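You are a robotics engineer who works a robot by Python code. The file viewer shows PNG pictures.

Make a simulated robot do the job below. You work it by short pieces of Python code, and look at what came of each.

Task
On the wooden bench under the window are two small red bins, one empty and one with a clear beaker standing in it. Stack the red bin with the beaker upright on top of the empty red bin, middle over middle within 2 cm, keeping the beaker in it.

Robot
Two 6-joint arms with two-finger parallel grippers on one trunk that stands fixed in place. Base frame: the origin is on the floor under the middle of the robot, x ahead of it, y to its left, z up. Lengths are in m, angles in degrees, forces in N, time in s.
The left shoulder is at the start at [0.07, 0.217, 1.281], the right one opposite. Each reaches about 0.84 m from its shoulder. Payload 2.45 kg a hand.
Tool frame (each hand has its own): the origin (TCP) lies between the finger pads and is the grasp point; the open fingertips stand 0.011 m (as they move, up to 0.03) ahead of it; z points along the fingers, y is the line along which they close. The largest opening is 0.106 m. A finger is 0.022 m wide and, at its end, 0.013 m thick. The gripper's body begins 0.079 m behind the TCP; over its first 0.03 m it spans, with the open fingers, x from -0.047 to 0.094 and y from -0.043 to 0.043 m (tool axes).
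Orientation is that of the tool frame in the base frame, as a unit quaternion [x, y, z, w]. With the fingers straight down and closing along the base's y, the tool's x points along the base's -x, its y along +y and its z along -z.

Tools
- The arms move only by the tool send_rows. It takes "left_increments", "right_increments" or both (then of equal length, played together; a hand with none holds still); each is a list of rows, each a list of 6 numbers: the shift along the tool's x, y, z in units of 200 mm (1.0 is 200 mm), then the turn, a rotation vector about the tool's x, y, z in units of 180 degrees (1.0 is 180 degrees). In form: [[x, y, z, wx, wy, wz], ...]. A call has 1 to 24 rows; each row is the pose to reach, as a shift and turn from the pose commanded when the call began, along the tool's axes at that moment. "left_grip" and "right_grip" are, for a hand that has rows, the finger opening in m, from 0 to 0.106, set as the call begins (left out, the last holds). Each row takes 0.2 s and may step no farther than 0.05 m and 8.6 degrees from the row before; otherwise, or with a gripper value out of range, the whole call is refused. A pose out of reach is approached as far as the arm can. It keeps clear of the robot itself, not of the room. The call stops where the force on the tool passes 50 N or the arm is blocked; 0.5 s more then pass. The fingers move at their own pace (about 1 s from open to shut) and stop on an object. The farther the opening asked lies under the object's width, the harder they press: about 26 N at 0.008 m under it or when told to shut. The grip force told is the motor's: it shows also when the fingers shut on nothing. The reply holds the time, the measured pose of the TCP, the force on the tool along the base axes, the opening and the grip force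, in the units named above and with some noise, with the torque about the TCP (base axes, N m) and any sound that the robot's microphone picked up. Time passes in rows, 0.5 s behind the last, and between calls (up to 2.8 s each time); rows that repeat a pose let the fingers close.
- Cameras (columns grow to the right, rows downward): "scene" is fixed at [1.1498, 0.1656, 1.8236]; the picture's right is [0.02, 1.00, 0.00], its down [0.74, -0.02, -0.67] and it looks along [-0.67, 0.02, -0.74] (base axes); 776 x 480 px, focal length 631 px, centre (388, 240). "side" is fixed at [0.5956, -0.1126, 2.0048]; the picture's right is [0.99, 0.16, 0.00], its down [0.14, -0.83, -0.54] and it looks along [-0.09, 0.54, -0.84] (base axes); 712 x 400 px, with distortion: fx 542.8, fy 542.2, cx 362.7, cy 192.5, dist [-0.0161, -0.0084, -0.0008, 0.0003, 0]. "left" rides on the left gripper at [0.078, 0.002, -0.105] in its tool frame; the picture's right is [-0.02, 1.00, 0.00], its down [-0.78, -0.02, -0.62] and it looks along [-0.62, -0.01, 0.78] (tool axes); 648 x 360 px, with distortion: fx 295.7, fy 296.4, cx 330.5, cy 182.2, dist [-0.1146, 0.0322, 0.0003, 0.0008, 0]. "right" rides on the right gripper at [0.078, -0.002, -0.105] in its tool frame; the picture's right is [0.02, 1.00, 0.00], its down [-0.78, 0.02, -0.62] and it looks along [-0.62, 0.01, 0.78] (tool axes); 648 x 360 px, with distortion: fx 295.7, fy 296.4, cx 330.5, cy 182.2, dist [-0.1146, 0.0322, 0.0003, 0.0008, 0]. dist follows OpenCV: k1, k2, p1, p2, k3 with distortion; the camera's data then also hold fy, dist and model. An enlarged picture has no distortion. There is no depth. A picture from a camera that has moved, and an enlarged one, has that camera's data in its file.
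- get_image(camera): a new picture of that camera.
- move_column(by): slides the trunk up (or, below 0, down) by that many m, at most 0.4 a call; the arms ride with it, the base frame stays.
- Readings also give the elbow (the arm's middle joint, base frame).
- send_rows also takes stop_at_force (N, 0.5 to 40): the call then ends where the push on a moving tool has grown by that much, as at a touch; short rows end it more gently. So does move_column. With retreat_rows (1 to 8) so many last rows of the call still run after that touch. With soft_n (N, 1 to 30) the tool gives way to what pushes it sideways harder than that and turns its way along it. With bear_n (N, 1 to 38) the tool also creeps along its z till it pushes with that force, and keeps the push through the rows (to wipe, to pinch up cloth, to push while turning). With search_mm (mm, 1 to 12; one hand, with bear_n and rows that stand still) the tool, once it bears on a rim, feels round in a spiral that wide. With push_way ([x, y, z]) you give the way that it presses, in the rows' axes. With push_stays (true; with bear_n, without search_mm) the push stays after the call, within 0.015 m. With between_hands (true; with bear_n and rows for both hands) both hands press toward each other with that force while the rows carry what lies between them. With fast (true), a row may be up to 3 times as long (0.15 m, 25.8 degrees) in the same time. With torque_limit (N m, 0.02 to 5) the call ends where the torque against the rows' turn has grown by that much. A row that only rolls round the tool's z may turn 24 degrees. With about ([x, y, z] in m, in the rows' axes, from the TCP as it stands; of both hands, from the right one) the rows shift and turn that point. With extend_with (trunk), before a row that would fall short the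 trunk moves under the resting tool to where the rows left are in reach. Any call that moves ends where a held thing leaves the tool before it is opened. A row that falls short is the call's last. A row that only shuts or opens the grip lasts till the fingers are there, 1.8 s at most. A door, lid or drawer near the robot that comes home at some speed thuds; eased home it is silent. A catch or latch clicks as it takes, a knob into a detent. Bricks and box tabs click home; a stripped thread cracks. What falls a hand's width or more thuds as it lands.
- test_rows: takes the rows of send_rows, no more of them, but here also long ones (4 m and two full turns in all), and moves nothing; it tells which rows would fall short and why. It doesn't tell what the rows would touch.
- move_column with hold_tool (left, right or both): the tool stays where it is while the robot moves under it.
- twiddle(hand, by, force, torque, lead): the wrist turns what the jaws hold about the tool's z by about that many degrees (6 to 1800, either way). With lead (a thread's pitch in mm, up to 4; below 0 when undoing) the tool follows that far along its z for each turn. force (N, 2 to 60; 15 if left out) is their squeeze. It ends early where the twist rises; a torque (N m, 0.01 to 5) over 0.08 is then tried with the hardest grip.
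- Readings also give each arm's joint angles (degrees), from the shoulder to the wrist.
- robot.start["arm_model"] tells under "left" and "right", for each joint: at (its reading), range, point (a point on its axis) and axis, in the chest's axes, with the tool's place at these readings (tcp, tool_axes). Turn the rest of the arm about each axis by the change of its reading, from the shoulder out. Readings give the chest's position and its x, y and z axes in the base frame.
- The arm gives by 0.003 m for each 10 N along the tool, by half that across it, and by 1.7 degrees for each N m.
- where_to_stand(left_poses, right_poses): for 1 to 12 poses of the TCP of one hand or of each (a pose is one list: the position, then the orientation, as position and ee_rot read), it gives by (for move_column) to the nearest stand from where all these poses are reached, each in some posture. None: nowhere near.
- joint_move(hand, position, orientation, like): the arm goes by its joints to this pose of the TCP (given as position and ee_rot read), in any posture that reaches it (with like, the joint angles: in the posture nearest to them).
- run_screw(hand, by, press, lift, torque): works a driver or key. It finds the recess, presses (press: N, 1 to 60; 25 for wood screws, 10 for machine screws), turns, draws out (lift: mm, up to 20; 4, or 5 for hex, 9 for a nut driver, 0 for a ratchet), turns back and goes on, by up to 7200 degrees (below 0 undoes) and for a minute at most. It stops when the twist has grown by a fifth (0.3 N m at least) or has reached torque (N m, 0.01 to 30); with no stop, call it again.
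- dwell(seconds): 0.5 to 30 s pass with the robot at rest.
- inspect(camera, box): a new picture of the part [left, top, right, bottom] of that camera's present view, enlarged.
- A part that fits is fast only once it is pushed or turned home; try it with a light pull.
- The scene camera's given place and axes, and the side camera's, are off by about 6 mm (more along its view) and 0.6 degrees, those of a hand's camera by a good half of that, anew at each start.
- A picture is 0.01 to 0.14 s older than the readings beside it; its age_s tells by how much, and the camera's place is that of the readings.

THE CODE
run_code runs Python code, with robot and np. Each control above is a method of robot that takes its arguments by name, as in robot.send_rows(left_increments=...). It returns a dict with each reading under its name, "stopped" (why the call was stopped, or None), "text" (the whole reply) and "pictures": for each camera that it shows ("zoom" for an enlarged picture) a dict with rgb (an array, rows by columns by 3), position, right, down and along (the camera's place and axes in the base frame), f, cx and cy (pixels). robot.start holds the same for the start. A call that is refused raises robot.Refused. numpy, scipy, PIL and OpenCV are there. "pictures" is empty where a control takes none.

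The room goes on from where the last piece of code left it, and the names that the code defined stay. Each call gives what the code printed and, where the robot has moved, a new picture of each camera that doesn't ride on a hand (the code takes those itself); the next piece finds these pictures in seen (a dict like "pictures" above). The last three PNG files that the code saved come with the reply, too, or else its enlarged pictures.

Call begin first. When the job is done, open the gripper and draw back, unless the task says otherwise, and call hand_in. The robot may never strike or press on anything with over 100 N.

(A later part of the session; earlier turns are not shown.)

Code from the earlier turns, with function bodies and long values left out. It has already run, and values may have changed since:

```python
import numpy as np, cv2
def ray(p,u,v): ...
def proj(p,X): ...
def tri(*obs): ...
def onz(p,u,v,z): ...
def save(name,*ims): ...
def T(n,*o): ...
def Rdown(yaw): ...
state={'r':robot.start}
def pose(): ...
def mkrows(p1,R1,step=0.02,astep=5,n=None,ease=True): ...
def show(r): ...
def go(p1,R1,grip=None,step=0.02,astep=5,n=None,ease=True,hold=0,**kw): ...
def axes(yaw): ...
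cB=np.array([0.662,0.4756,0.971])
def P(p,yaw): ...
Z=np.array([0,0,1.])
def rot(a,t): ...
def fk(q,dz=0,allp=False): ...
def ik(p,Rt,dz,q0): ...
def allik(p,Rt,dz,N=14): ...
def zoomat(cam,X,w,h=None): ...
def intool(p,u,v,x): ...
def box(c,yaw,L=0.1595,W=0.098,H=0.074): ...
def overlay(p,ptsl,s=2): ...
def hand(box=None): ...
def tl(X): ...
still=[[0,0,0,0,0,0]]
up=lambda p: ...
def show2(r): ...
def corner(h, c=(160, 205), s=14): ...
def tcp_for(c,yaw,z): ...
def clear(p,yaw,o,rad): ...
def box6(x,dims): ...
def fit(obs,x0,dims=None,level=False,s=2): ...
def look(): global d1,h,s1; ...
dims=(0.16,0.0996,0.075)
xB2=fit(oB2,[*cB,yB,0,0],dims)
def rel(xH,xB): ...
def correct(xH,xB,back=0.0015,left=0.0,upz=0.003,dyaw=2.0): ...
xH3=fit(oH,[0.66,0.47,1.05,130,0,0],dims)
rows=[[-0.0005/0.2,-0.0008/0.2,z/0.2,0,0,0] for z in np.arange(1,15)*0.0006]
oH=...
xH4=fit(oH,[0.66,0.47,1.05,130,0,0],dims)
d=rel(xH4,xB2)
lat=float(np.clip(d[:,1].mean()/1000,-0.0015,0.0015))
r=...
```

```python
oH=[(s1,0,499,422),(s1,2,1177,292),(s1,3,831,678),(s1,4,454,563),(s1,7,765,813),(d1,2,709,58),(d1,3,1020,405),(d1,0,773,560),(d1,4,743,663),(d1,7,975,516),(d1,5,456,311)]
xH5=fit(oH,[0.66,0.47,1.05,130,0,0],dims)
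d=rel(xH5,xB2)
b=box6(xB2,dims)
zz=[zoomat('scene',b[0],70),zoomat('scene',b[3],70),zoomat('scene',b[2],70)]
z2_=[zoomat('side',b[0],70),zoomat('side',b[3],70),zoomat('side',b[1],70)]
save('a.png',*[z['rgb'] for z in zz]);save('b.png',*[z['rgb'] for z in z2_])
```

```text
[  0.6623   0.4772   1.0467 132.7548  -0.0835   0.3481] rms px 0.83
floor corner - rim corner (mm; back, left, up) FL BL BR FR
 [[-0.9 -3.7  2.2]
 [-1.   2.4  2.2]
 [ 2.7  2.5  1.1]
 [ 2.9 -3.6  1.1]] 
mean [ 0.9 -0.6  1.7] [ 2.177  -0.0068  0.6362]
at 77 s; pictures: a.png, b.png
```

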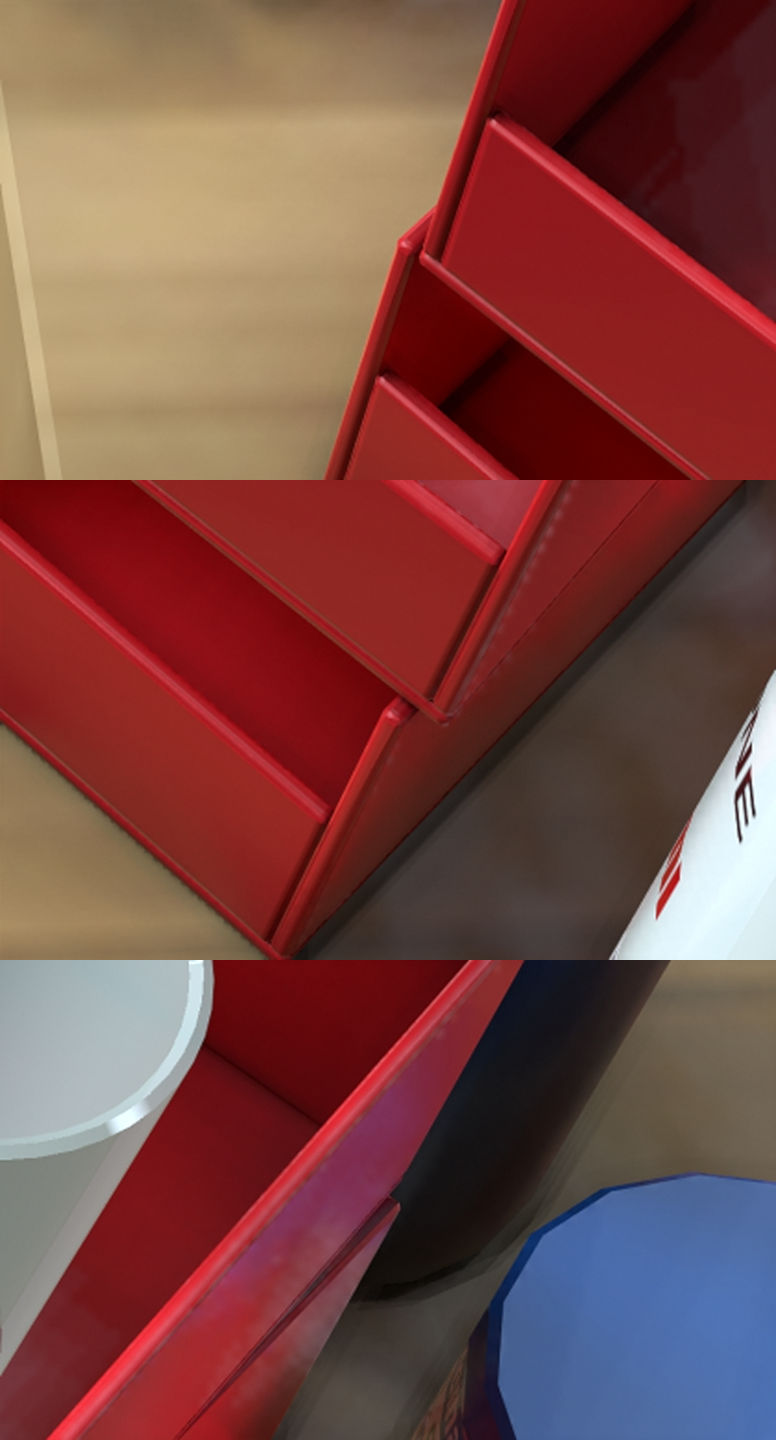

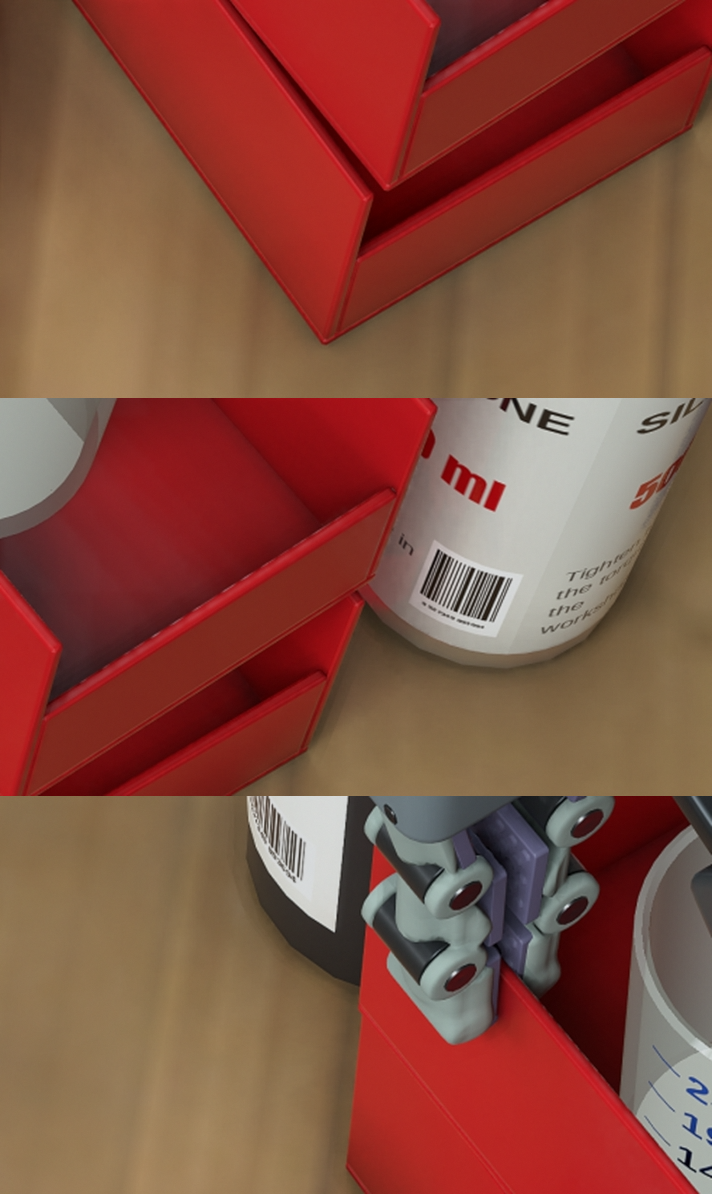

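```python
r=robot.send_rows(left_increments=[[0,0,0.0005/0.2,0,0,0]]*2);state['r']=r
r=robot.dwell(seconds=0.8);state['r']=r;show2(r)
r=robot.send_rows(left_increments=still*6,left_grip=0.014);state['r']=r;show2(r)
r=robot.dwell(seconds=1.5);state['r']=r;show2(r)
look()
```

```text
t 78.6 stop None p [0.6002 0.4782 1.0595] F [0.2, -0.6, -0.1] T [0.04, 0.12, 0.0] w 0.0027 23.2
   ypr [132.71   0.35  -0.91] q [50.6, 28.3, 0.0, 44.9, 17.7, -97.4, 112.7] elbow [0.2916, 0.3581, 1.2558] chest [0.0059, 0.0012, 1.4031]
   mean [0.35, -0.46, 0.1]
t 80.4 stop None p [0.601  0.4789 1.0588] F [0.4, 0.7, 0.0] T [0.0, 0.02, -0.01] w 0.014 0.1
   ypr [132.71   0.35  -0.91] q [50.7, 28.3, 0.0, 44.5, 17.7, -97.2, 112.6] elbow [0.2945, 0.3589, 1.2573] chest [0.0059, 0.0014, 1.4031]
   mean [-0.02, 0.11, 0.04]
t 81.9 stop None p [0.601  0.4788 1.0588] F [0.0, 0.0, -0.3] T [-0.01, -0.04, -0.03] w 0.014 0.0
   ypr [132.71   0.35  -0.91] q [50.7, 28.3, 0.0, 44.5, 17.7, -97.2, 112.6] elbow [0.2945, 0.3589, 1.2573] chest [0.0059, 0.0014, 1.4031]
   mean [-0.24, -0.12, -0.15]
at 82 s; pictures: scene, side, a.png, b.png, c.png
```

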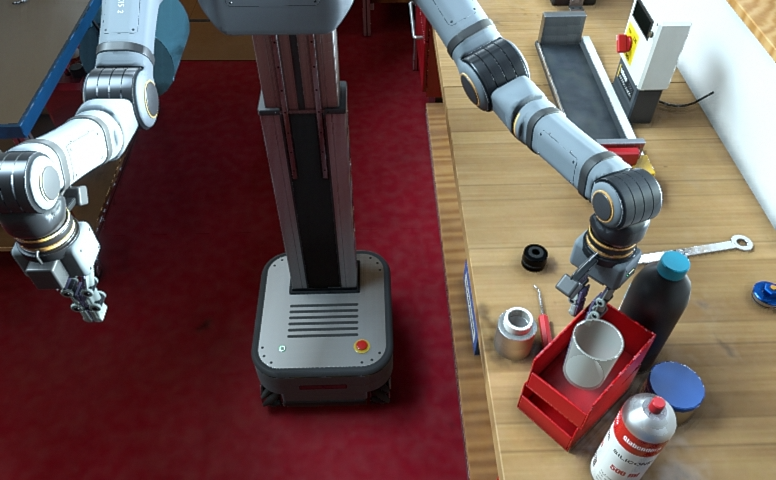

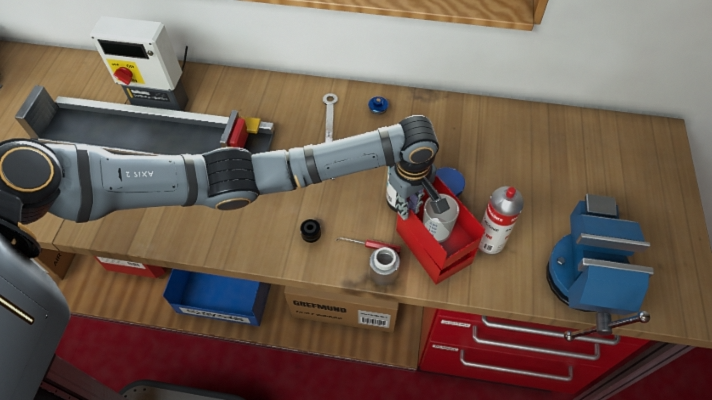

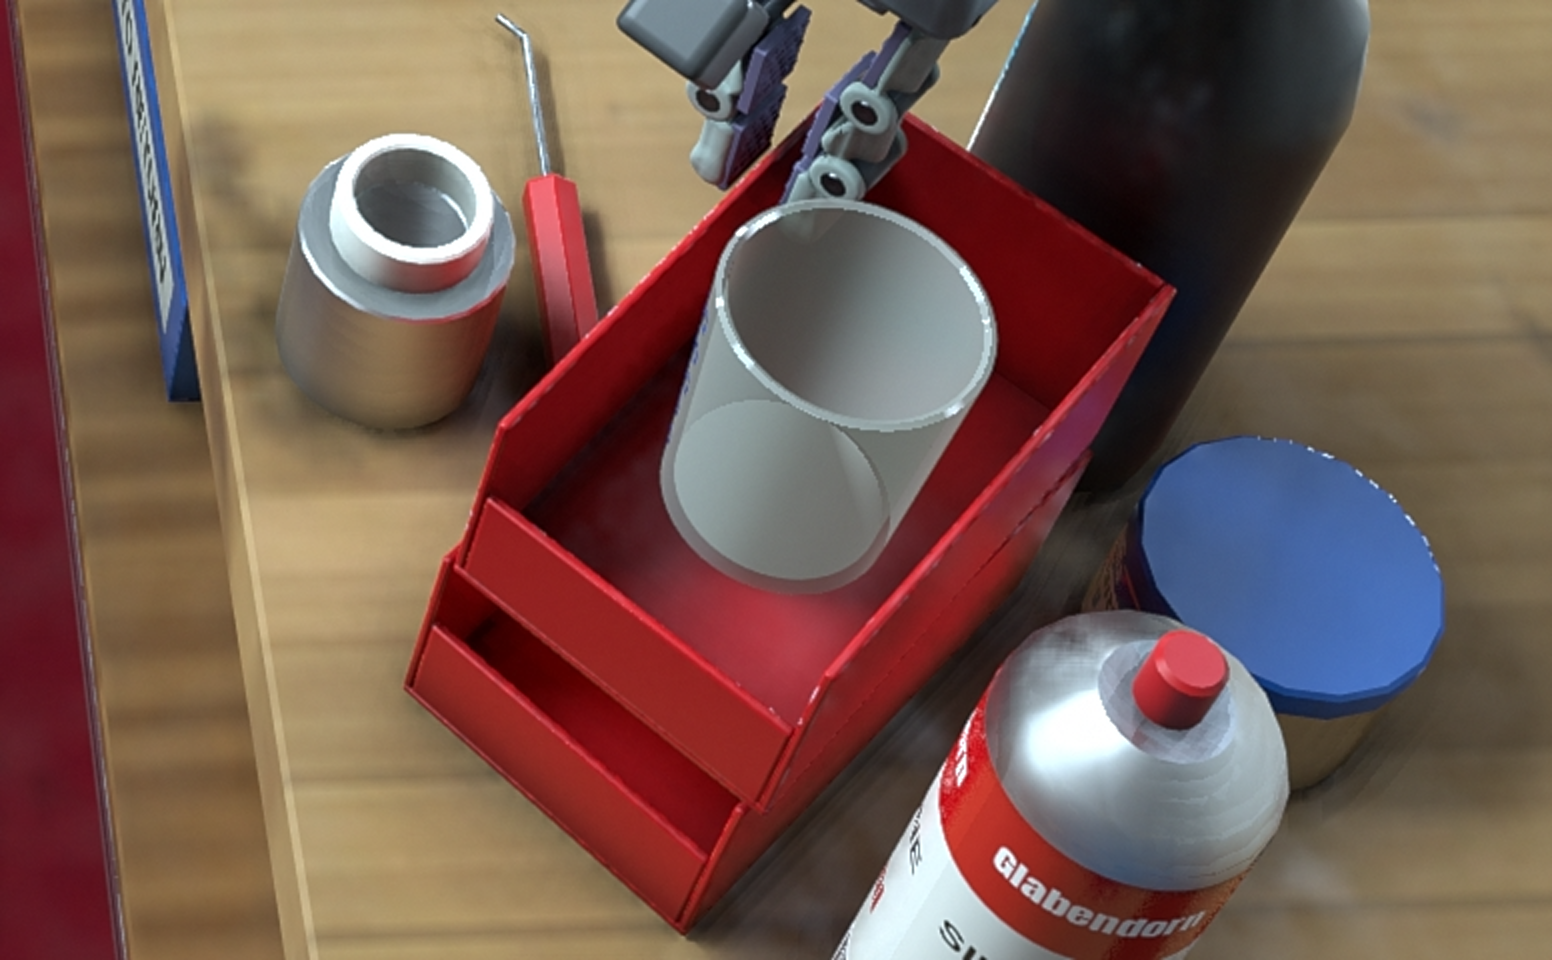

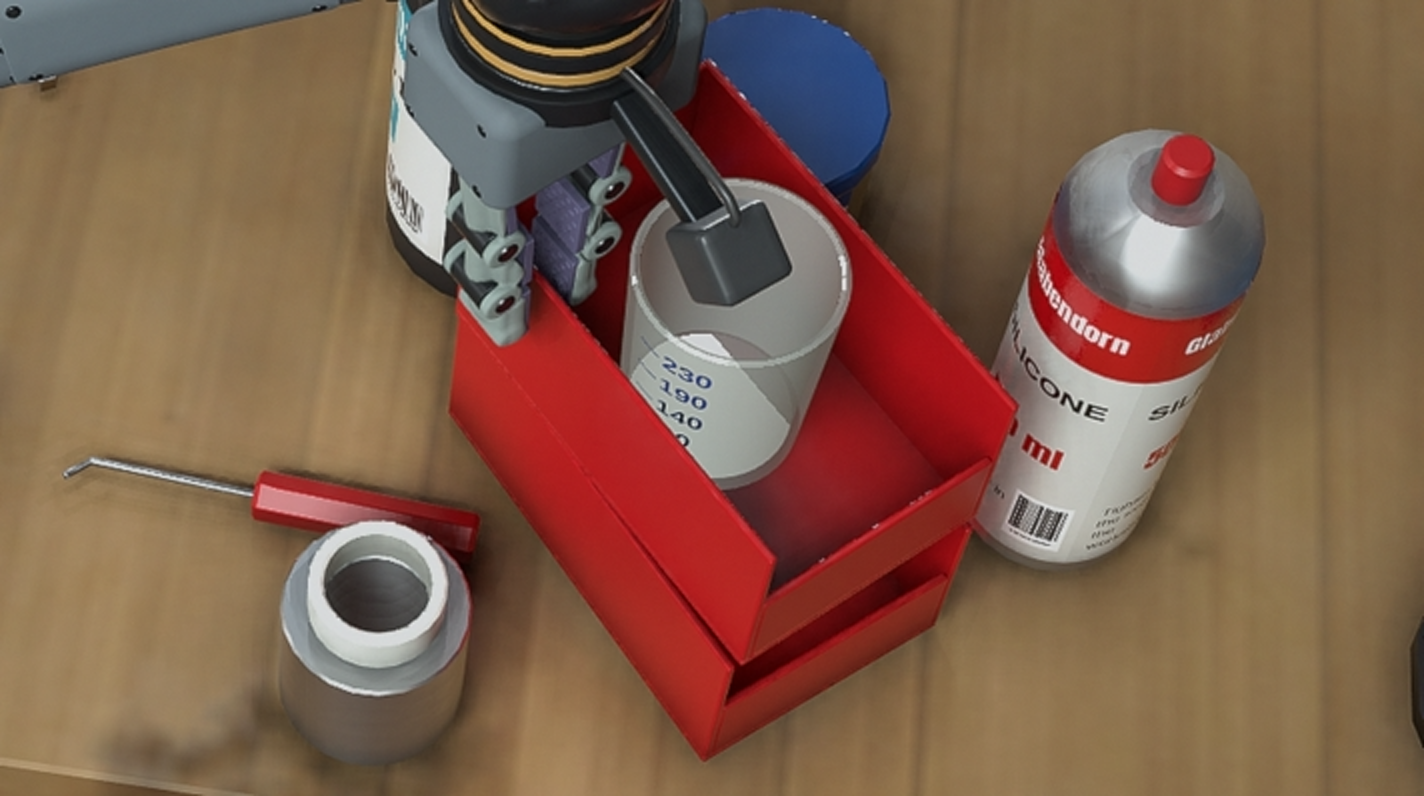

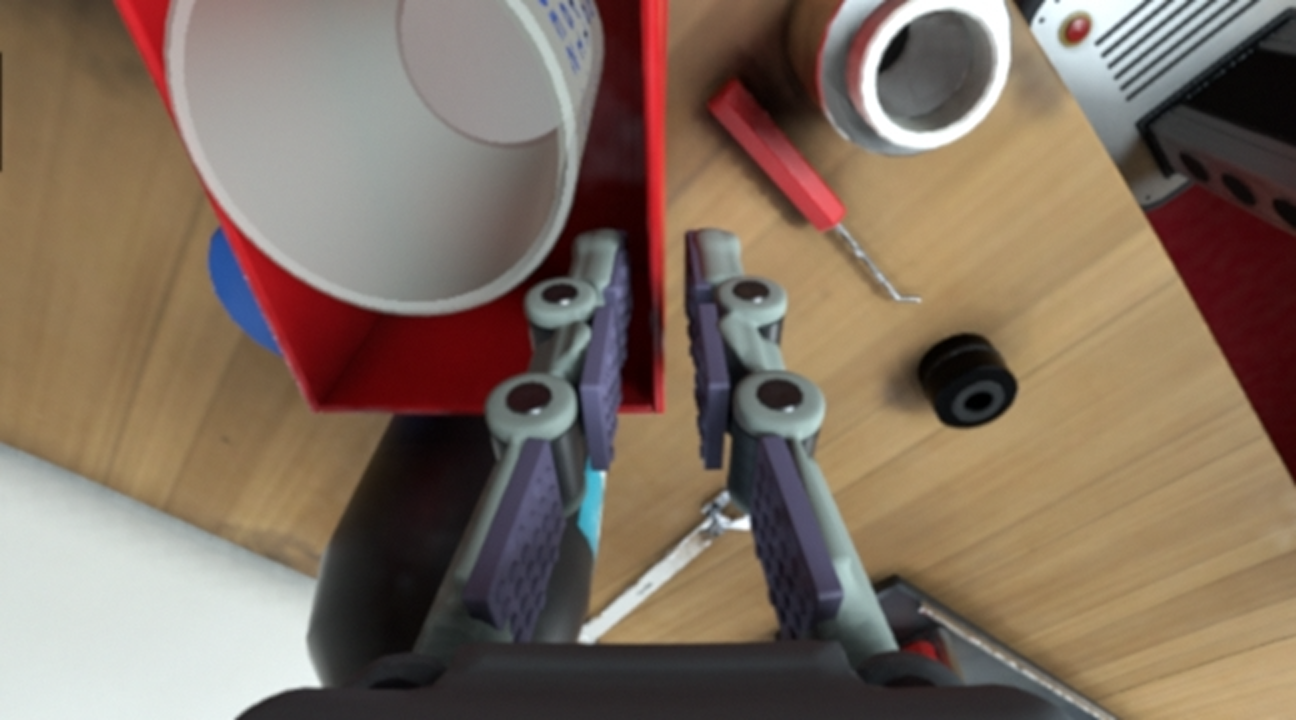

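```python
p0,R0=pose()
r=go(p0+0.045*Z,R0,n=14,hold=1,stop_at_force=4)
if not r['stopped']:
    r=robot.move_column(by=0.06);state['r']=r;show(r)
    p1,R1=pose();tgt=np.r_[p1[:2],1.20]
    t=robot.test_rows(left_increments=mkrows(tgt,R1,n=8))['text'];print(t)
    if 'every row' in t:r=go(tgt,R1,n=8)
    tgt=np.array([0.42,0.55,1.22])
    print(robot.test_rows(left_increments=mkrows(tgt,Rdown(100),n=18))['text'])
look()
```

```text
t 85.1 stop None p [0.6015 0.4793 1.1048] F [0.3, -0.3, -0.3] T [-0.02, 0.02, 0.02] w 0.014 0.0
   ypr [132.71   0.35  -0.91] q [52.9, 29.3, 0.0, 48.8, 17.8, -103.5, 113.1] elbow [0.2959, 0.3617, 1.2676] chest [0.0058, 0.0015, 1.4031]
t 86.5 stop None p [0.6014 0.4792 1.1652] F [-0.5, 0.0, 0.6] T [0.0, -0.01, 0.03] w 0.014 0.0
   ypr [132.71   0.35  -0.91] q [52.8, 29.3, 0.0, 48.8, 17.8, -103.5, 113.1] elbow [0.2973, 0.3621, 1.3248] chest [0.0065, 0.0007, 1.462]
every row is in reach
t 88.4 stop None p [0.6004 0.4786 1.1989] F [0.5, -0.1, 0.9] T [0.05, -0.01, -0.03] w 0.014 0.1
   ypr [132.61   0.35  -0.91] q [55.3, 29.7, 0.0, 51.2, 17.4, -108.2, 113.4] elbow [0.2992, 0.3632, 1.3335] chest [0.0065, 0.0007, 1.462]
every row is in reach
at 88 s; pictures: scene, side, a.png, b.png, c.png
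```

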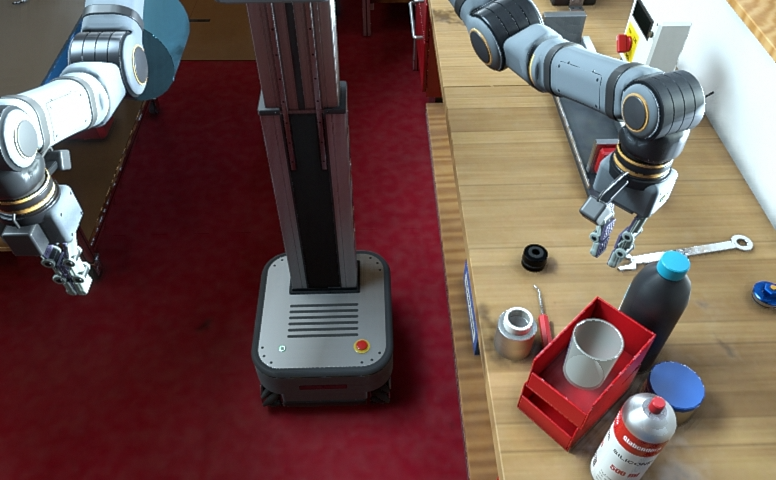

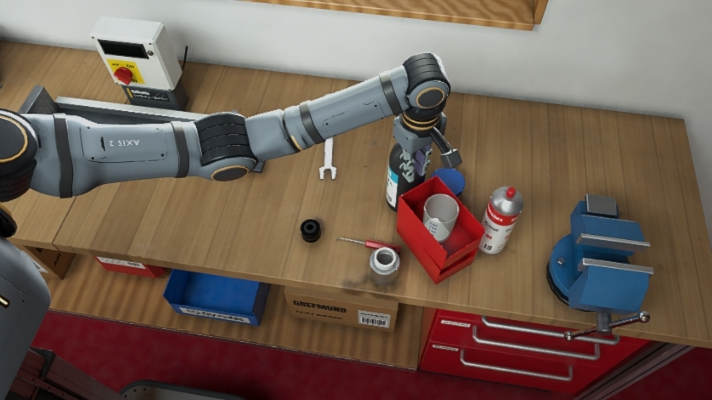

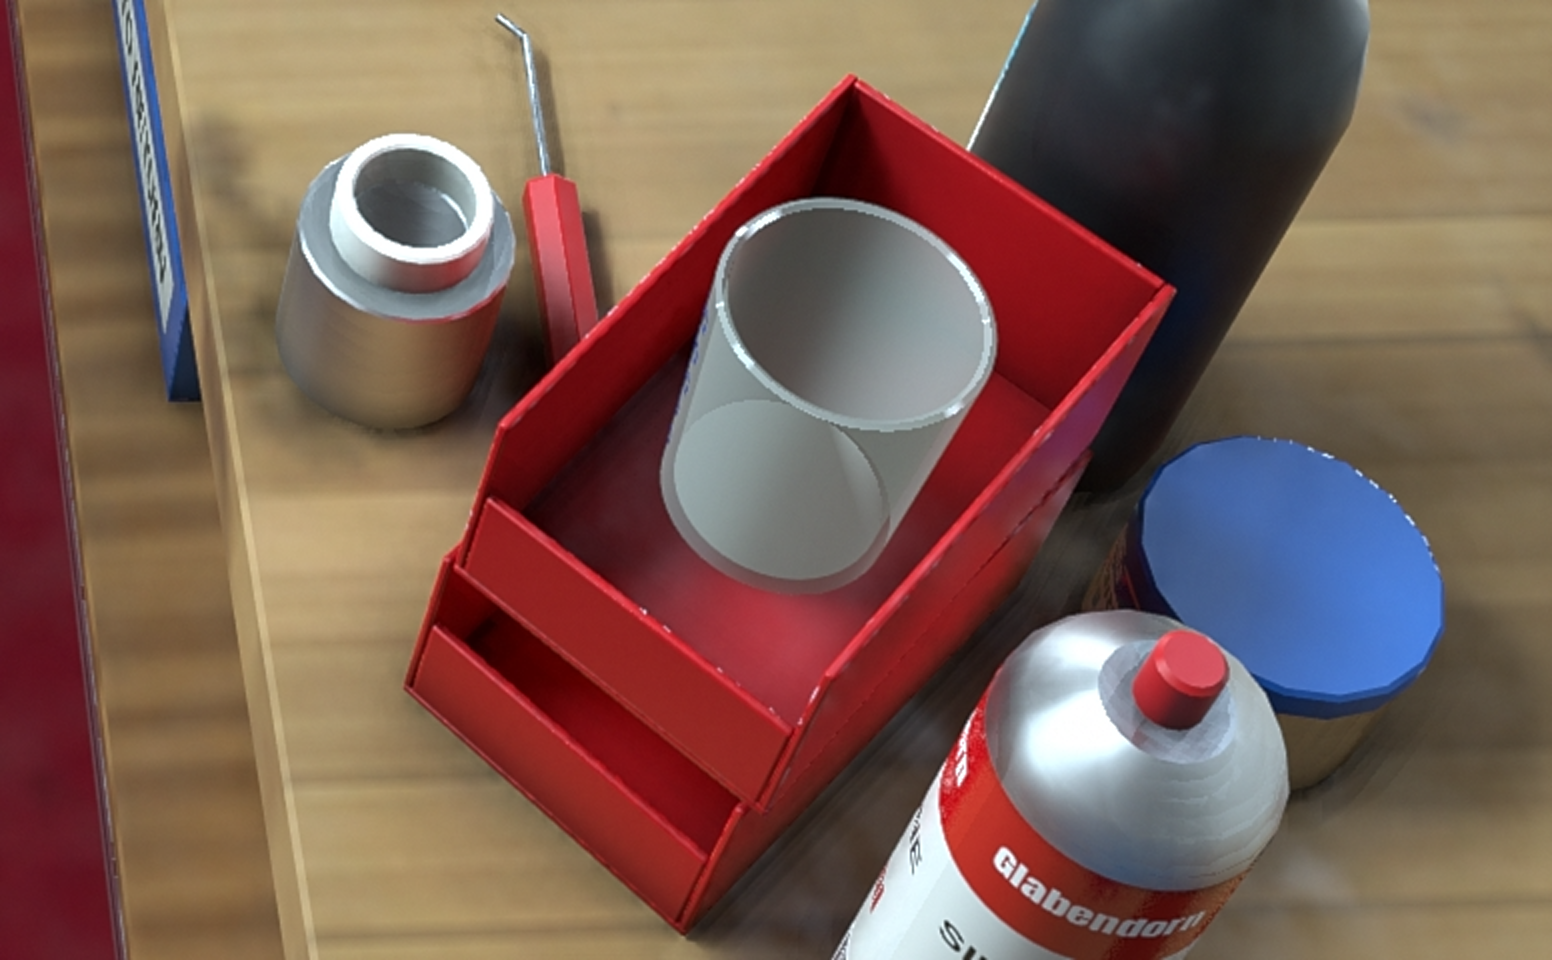

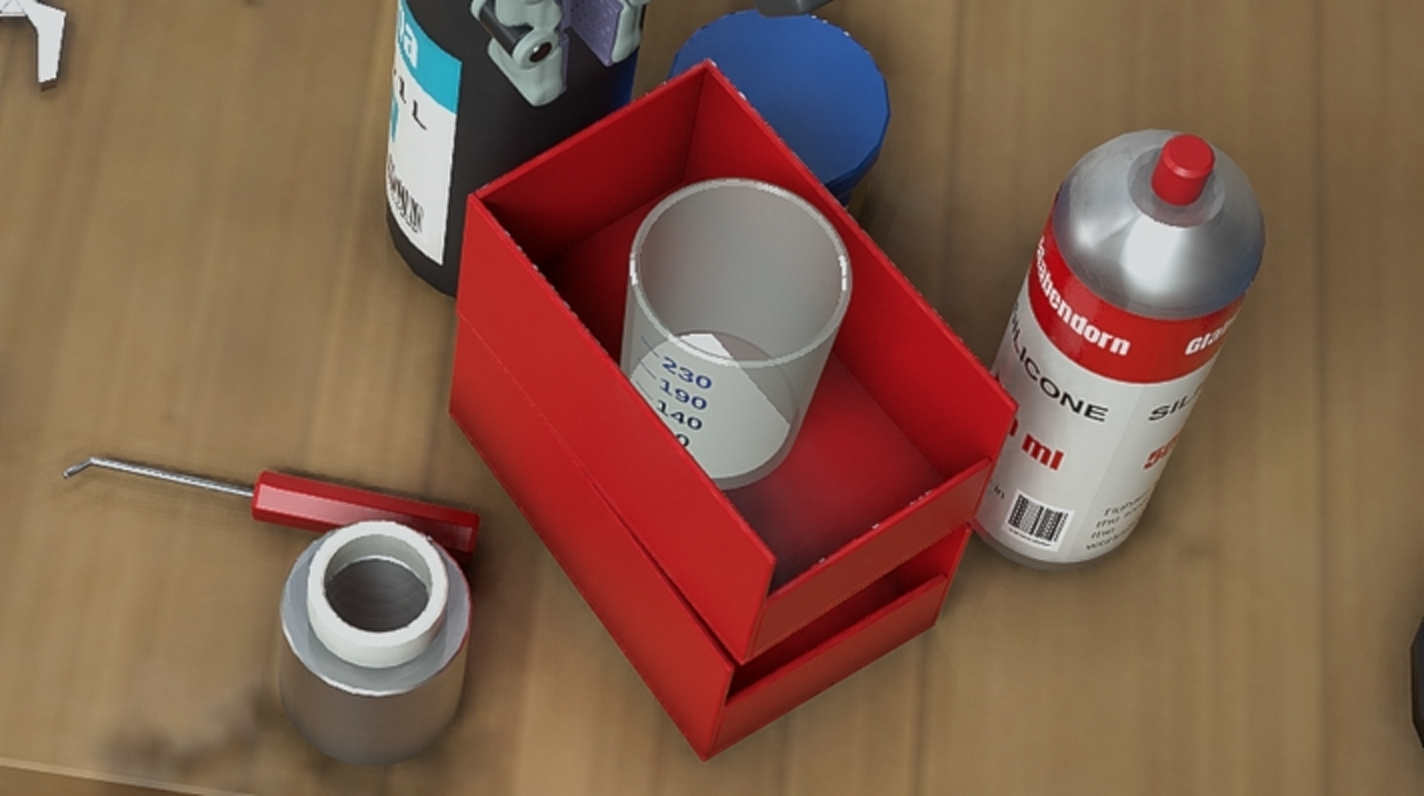

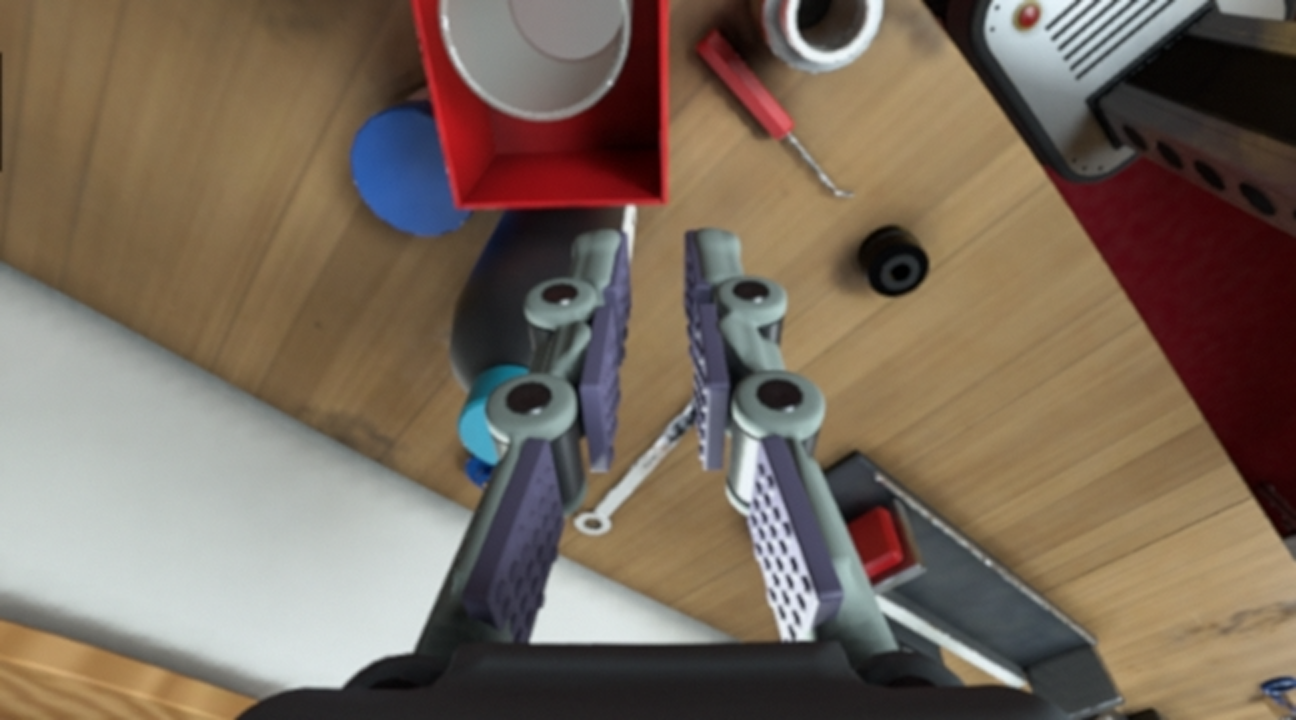

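```python
oH=[(s1,0,498,422),(s1,1,852,73),(s1,2,1177,292),(s1,3,830,679),(s1,4,454,564),(s1,7,765,813),(d1,1,467,196),(d1,2,709,58),(d1,3,1020,406),(d1,0,773,561),(d1,4,743,664),(d1,7,975,516),(d1,5,456,312)]
xF=fit(oH,[0.66,0.47,1.05,130,0,0],dims);d=rel(xF,xB2)
sPrev=s1
r=go(np.array([0.42,0.55,1.22]),Rdown(100),n=18)
r=robot.send_rows(left_increments=still*6,right_increments=still*6,left_grip=0.106,right_grip=0.106);state['r']=r;show(r)
r=robot.dwell(seconds=5);state['r']=r;show(r)
s1=zoomat('scene',cB+0.01*Z,280);d1=zoomat('side',cB+0.01*Z,220)
print('bin corners still as predicted:',proj(s1,box6(xF,dims)[:4]).round(0))
save('a.png',overlay(s1,[box6(xF,dims)[:4]],1),overlay(d1,[box6(xF,dims)[:4]],1))
```

```text
[  0.6622   0.4771   1.0463 132.7654  -0.0593   0.1567] rms px 0.83
floor corner - rim corner (mm; back, left, up) FL BL BR FR
 [[-1.  -3.8  1.7]
 [-1.1  2.4  1.6]
 [ 2.7  2.4  0.8]
 [ 2.8 -3.7  0.9]] 
mean [ 0.9 -0.7  1.3] [2.1877 0.0173 0.4449]
t 92.6 stop None p [0.4265 0.5496 1.2207] F [0.4, 0.3, -0.5] T [-0.01, 0.04, 0.0] w 0.014 0.0
   ypr [100.07   0.07   0.09] q [-5.1, 92.0, 0.0, 89.4, 91.9, -84.8, 99.4] elbow [0.0992, 0.5147, 1.4632] chest [0.0049, 0.0024, 1.46]
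t 95.2 stop None p [0.4246 0.549  1.2205] F [-0.4, -1.0, -0.2] T [-0.01, -0.01, 0.01] w 0.1061 0.0
   ypr [99.98  0.06  0.25] q [-7.1, 94.1, 0.0, 89.2, 94.2, -83.0, 99.2] elbow [0.0994, 0.5172, 1.4701] chest [0.0046, 0.0022, 1.46]
t 100.2 stop None p [0.4246 0.549  1.2205] F [-0.4, 0.0, -0.4] T [-0.03, -0.03, 0.0] w 0.1061 0.0
   ypr [99.98  0.06  0.25] q [-7.1, 94.1, 0.0, 89.2, 94.2, -83.0, 99.2] elbow [0.0994, 0.5172, 1.4701] chest [0.0046, 0.0022, 1.46]
bin corners still as predicted: [[250. 211.]
 [426.  36.]
 [588. 145.]
 [416. 339.]]
at 100 s; pictures: scene, side, a.png
```

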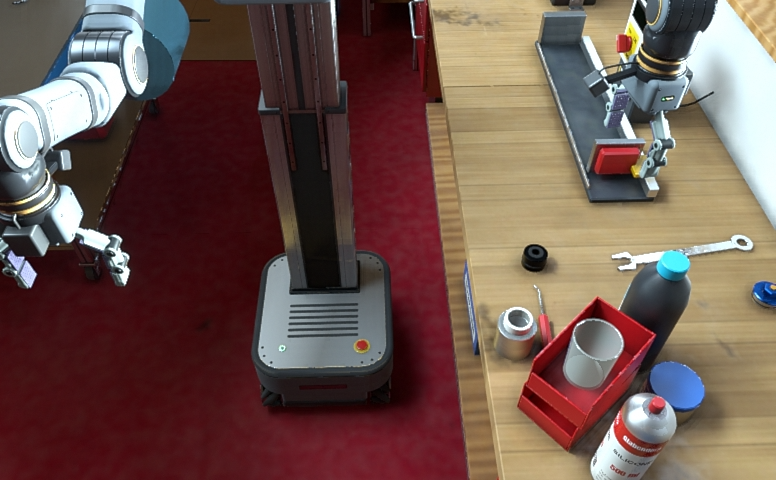

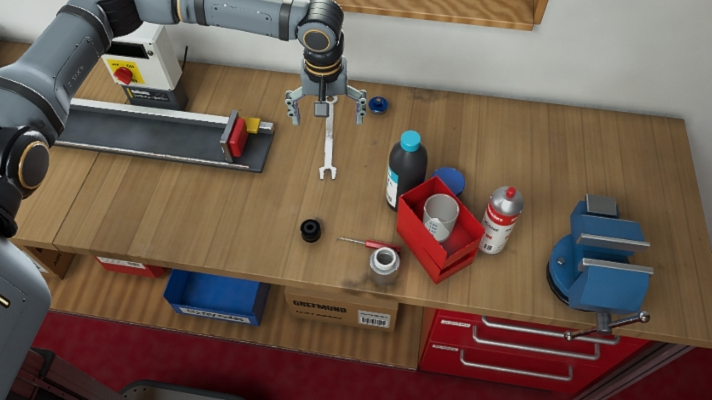

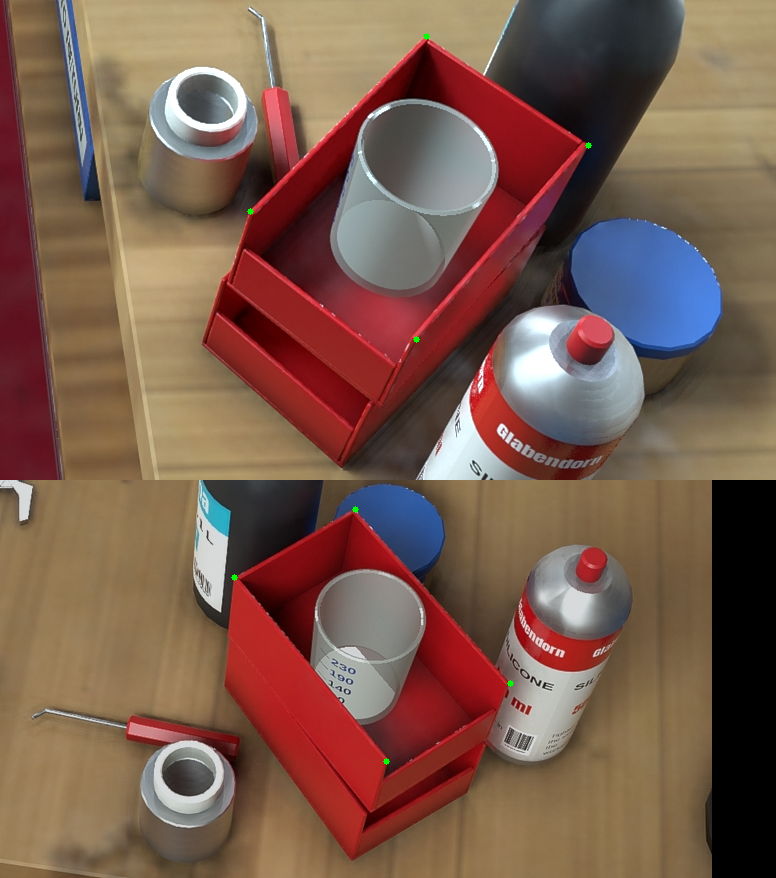

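Request:
hand_in()

```text
Handed in.
```

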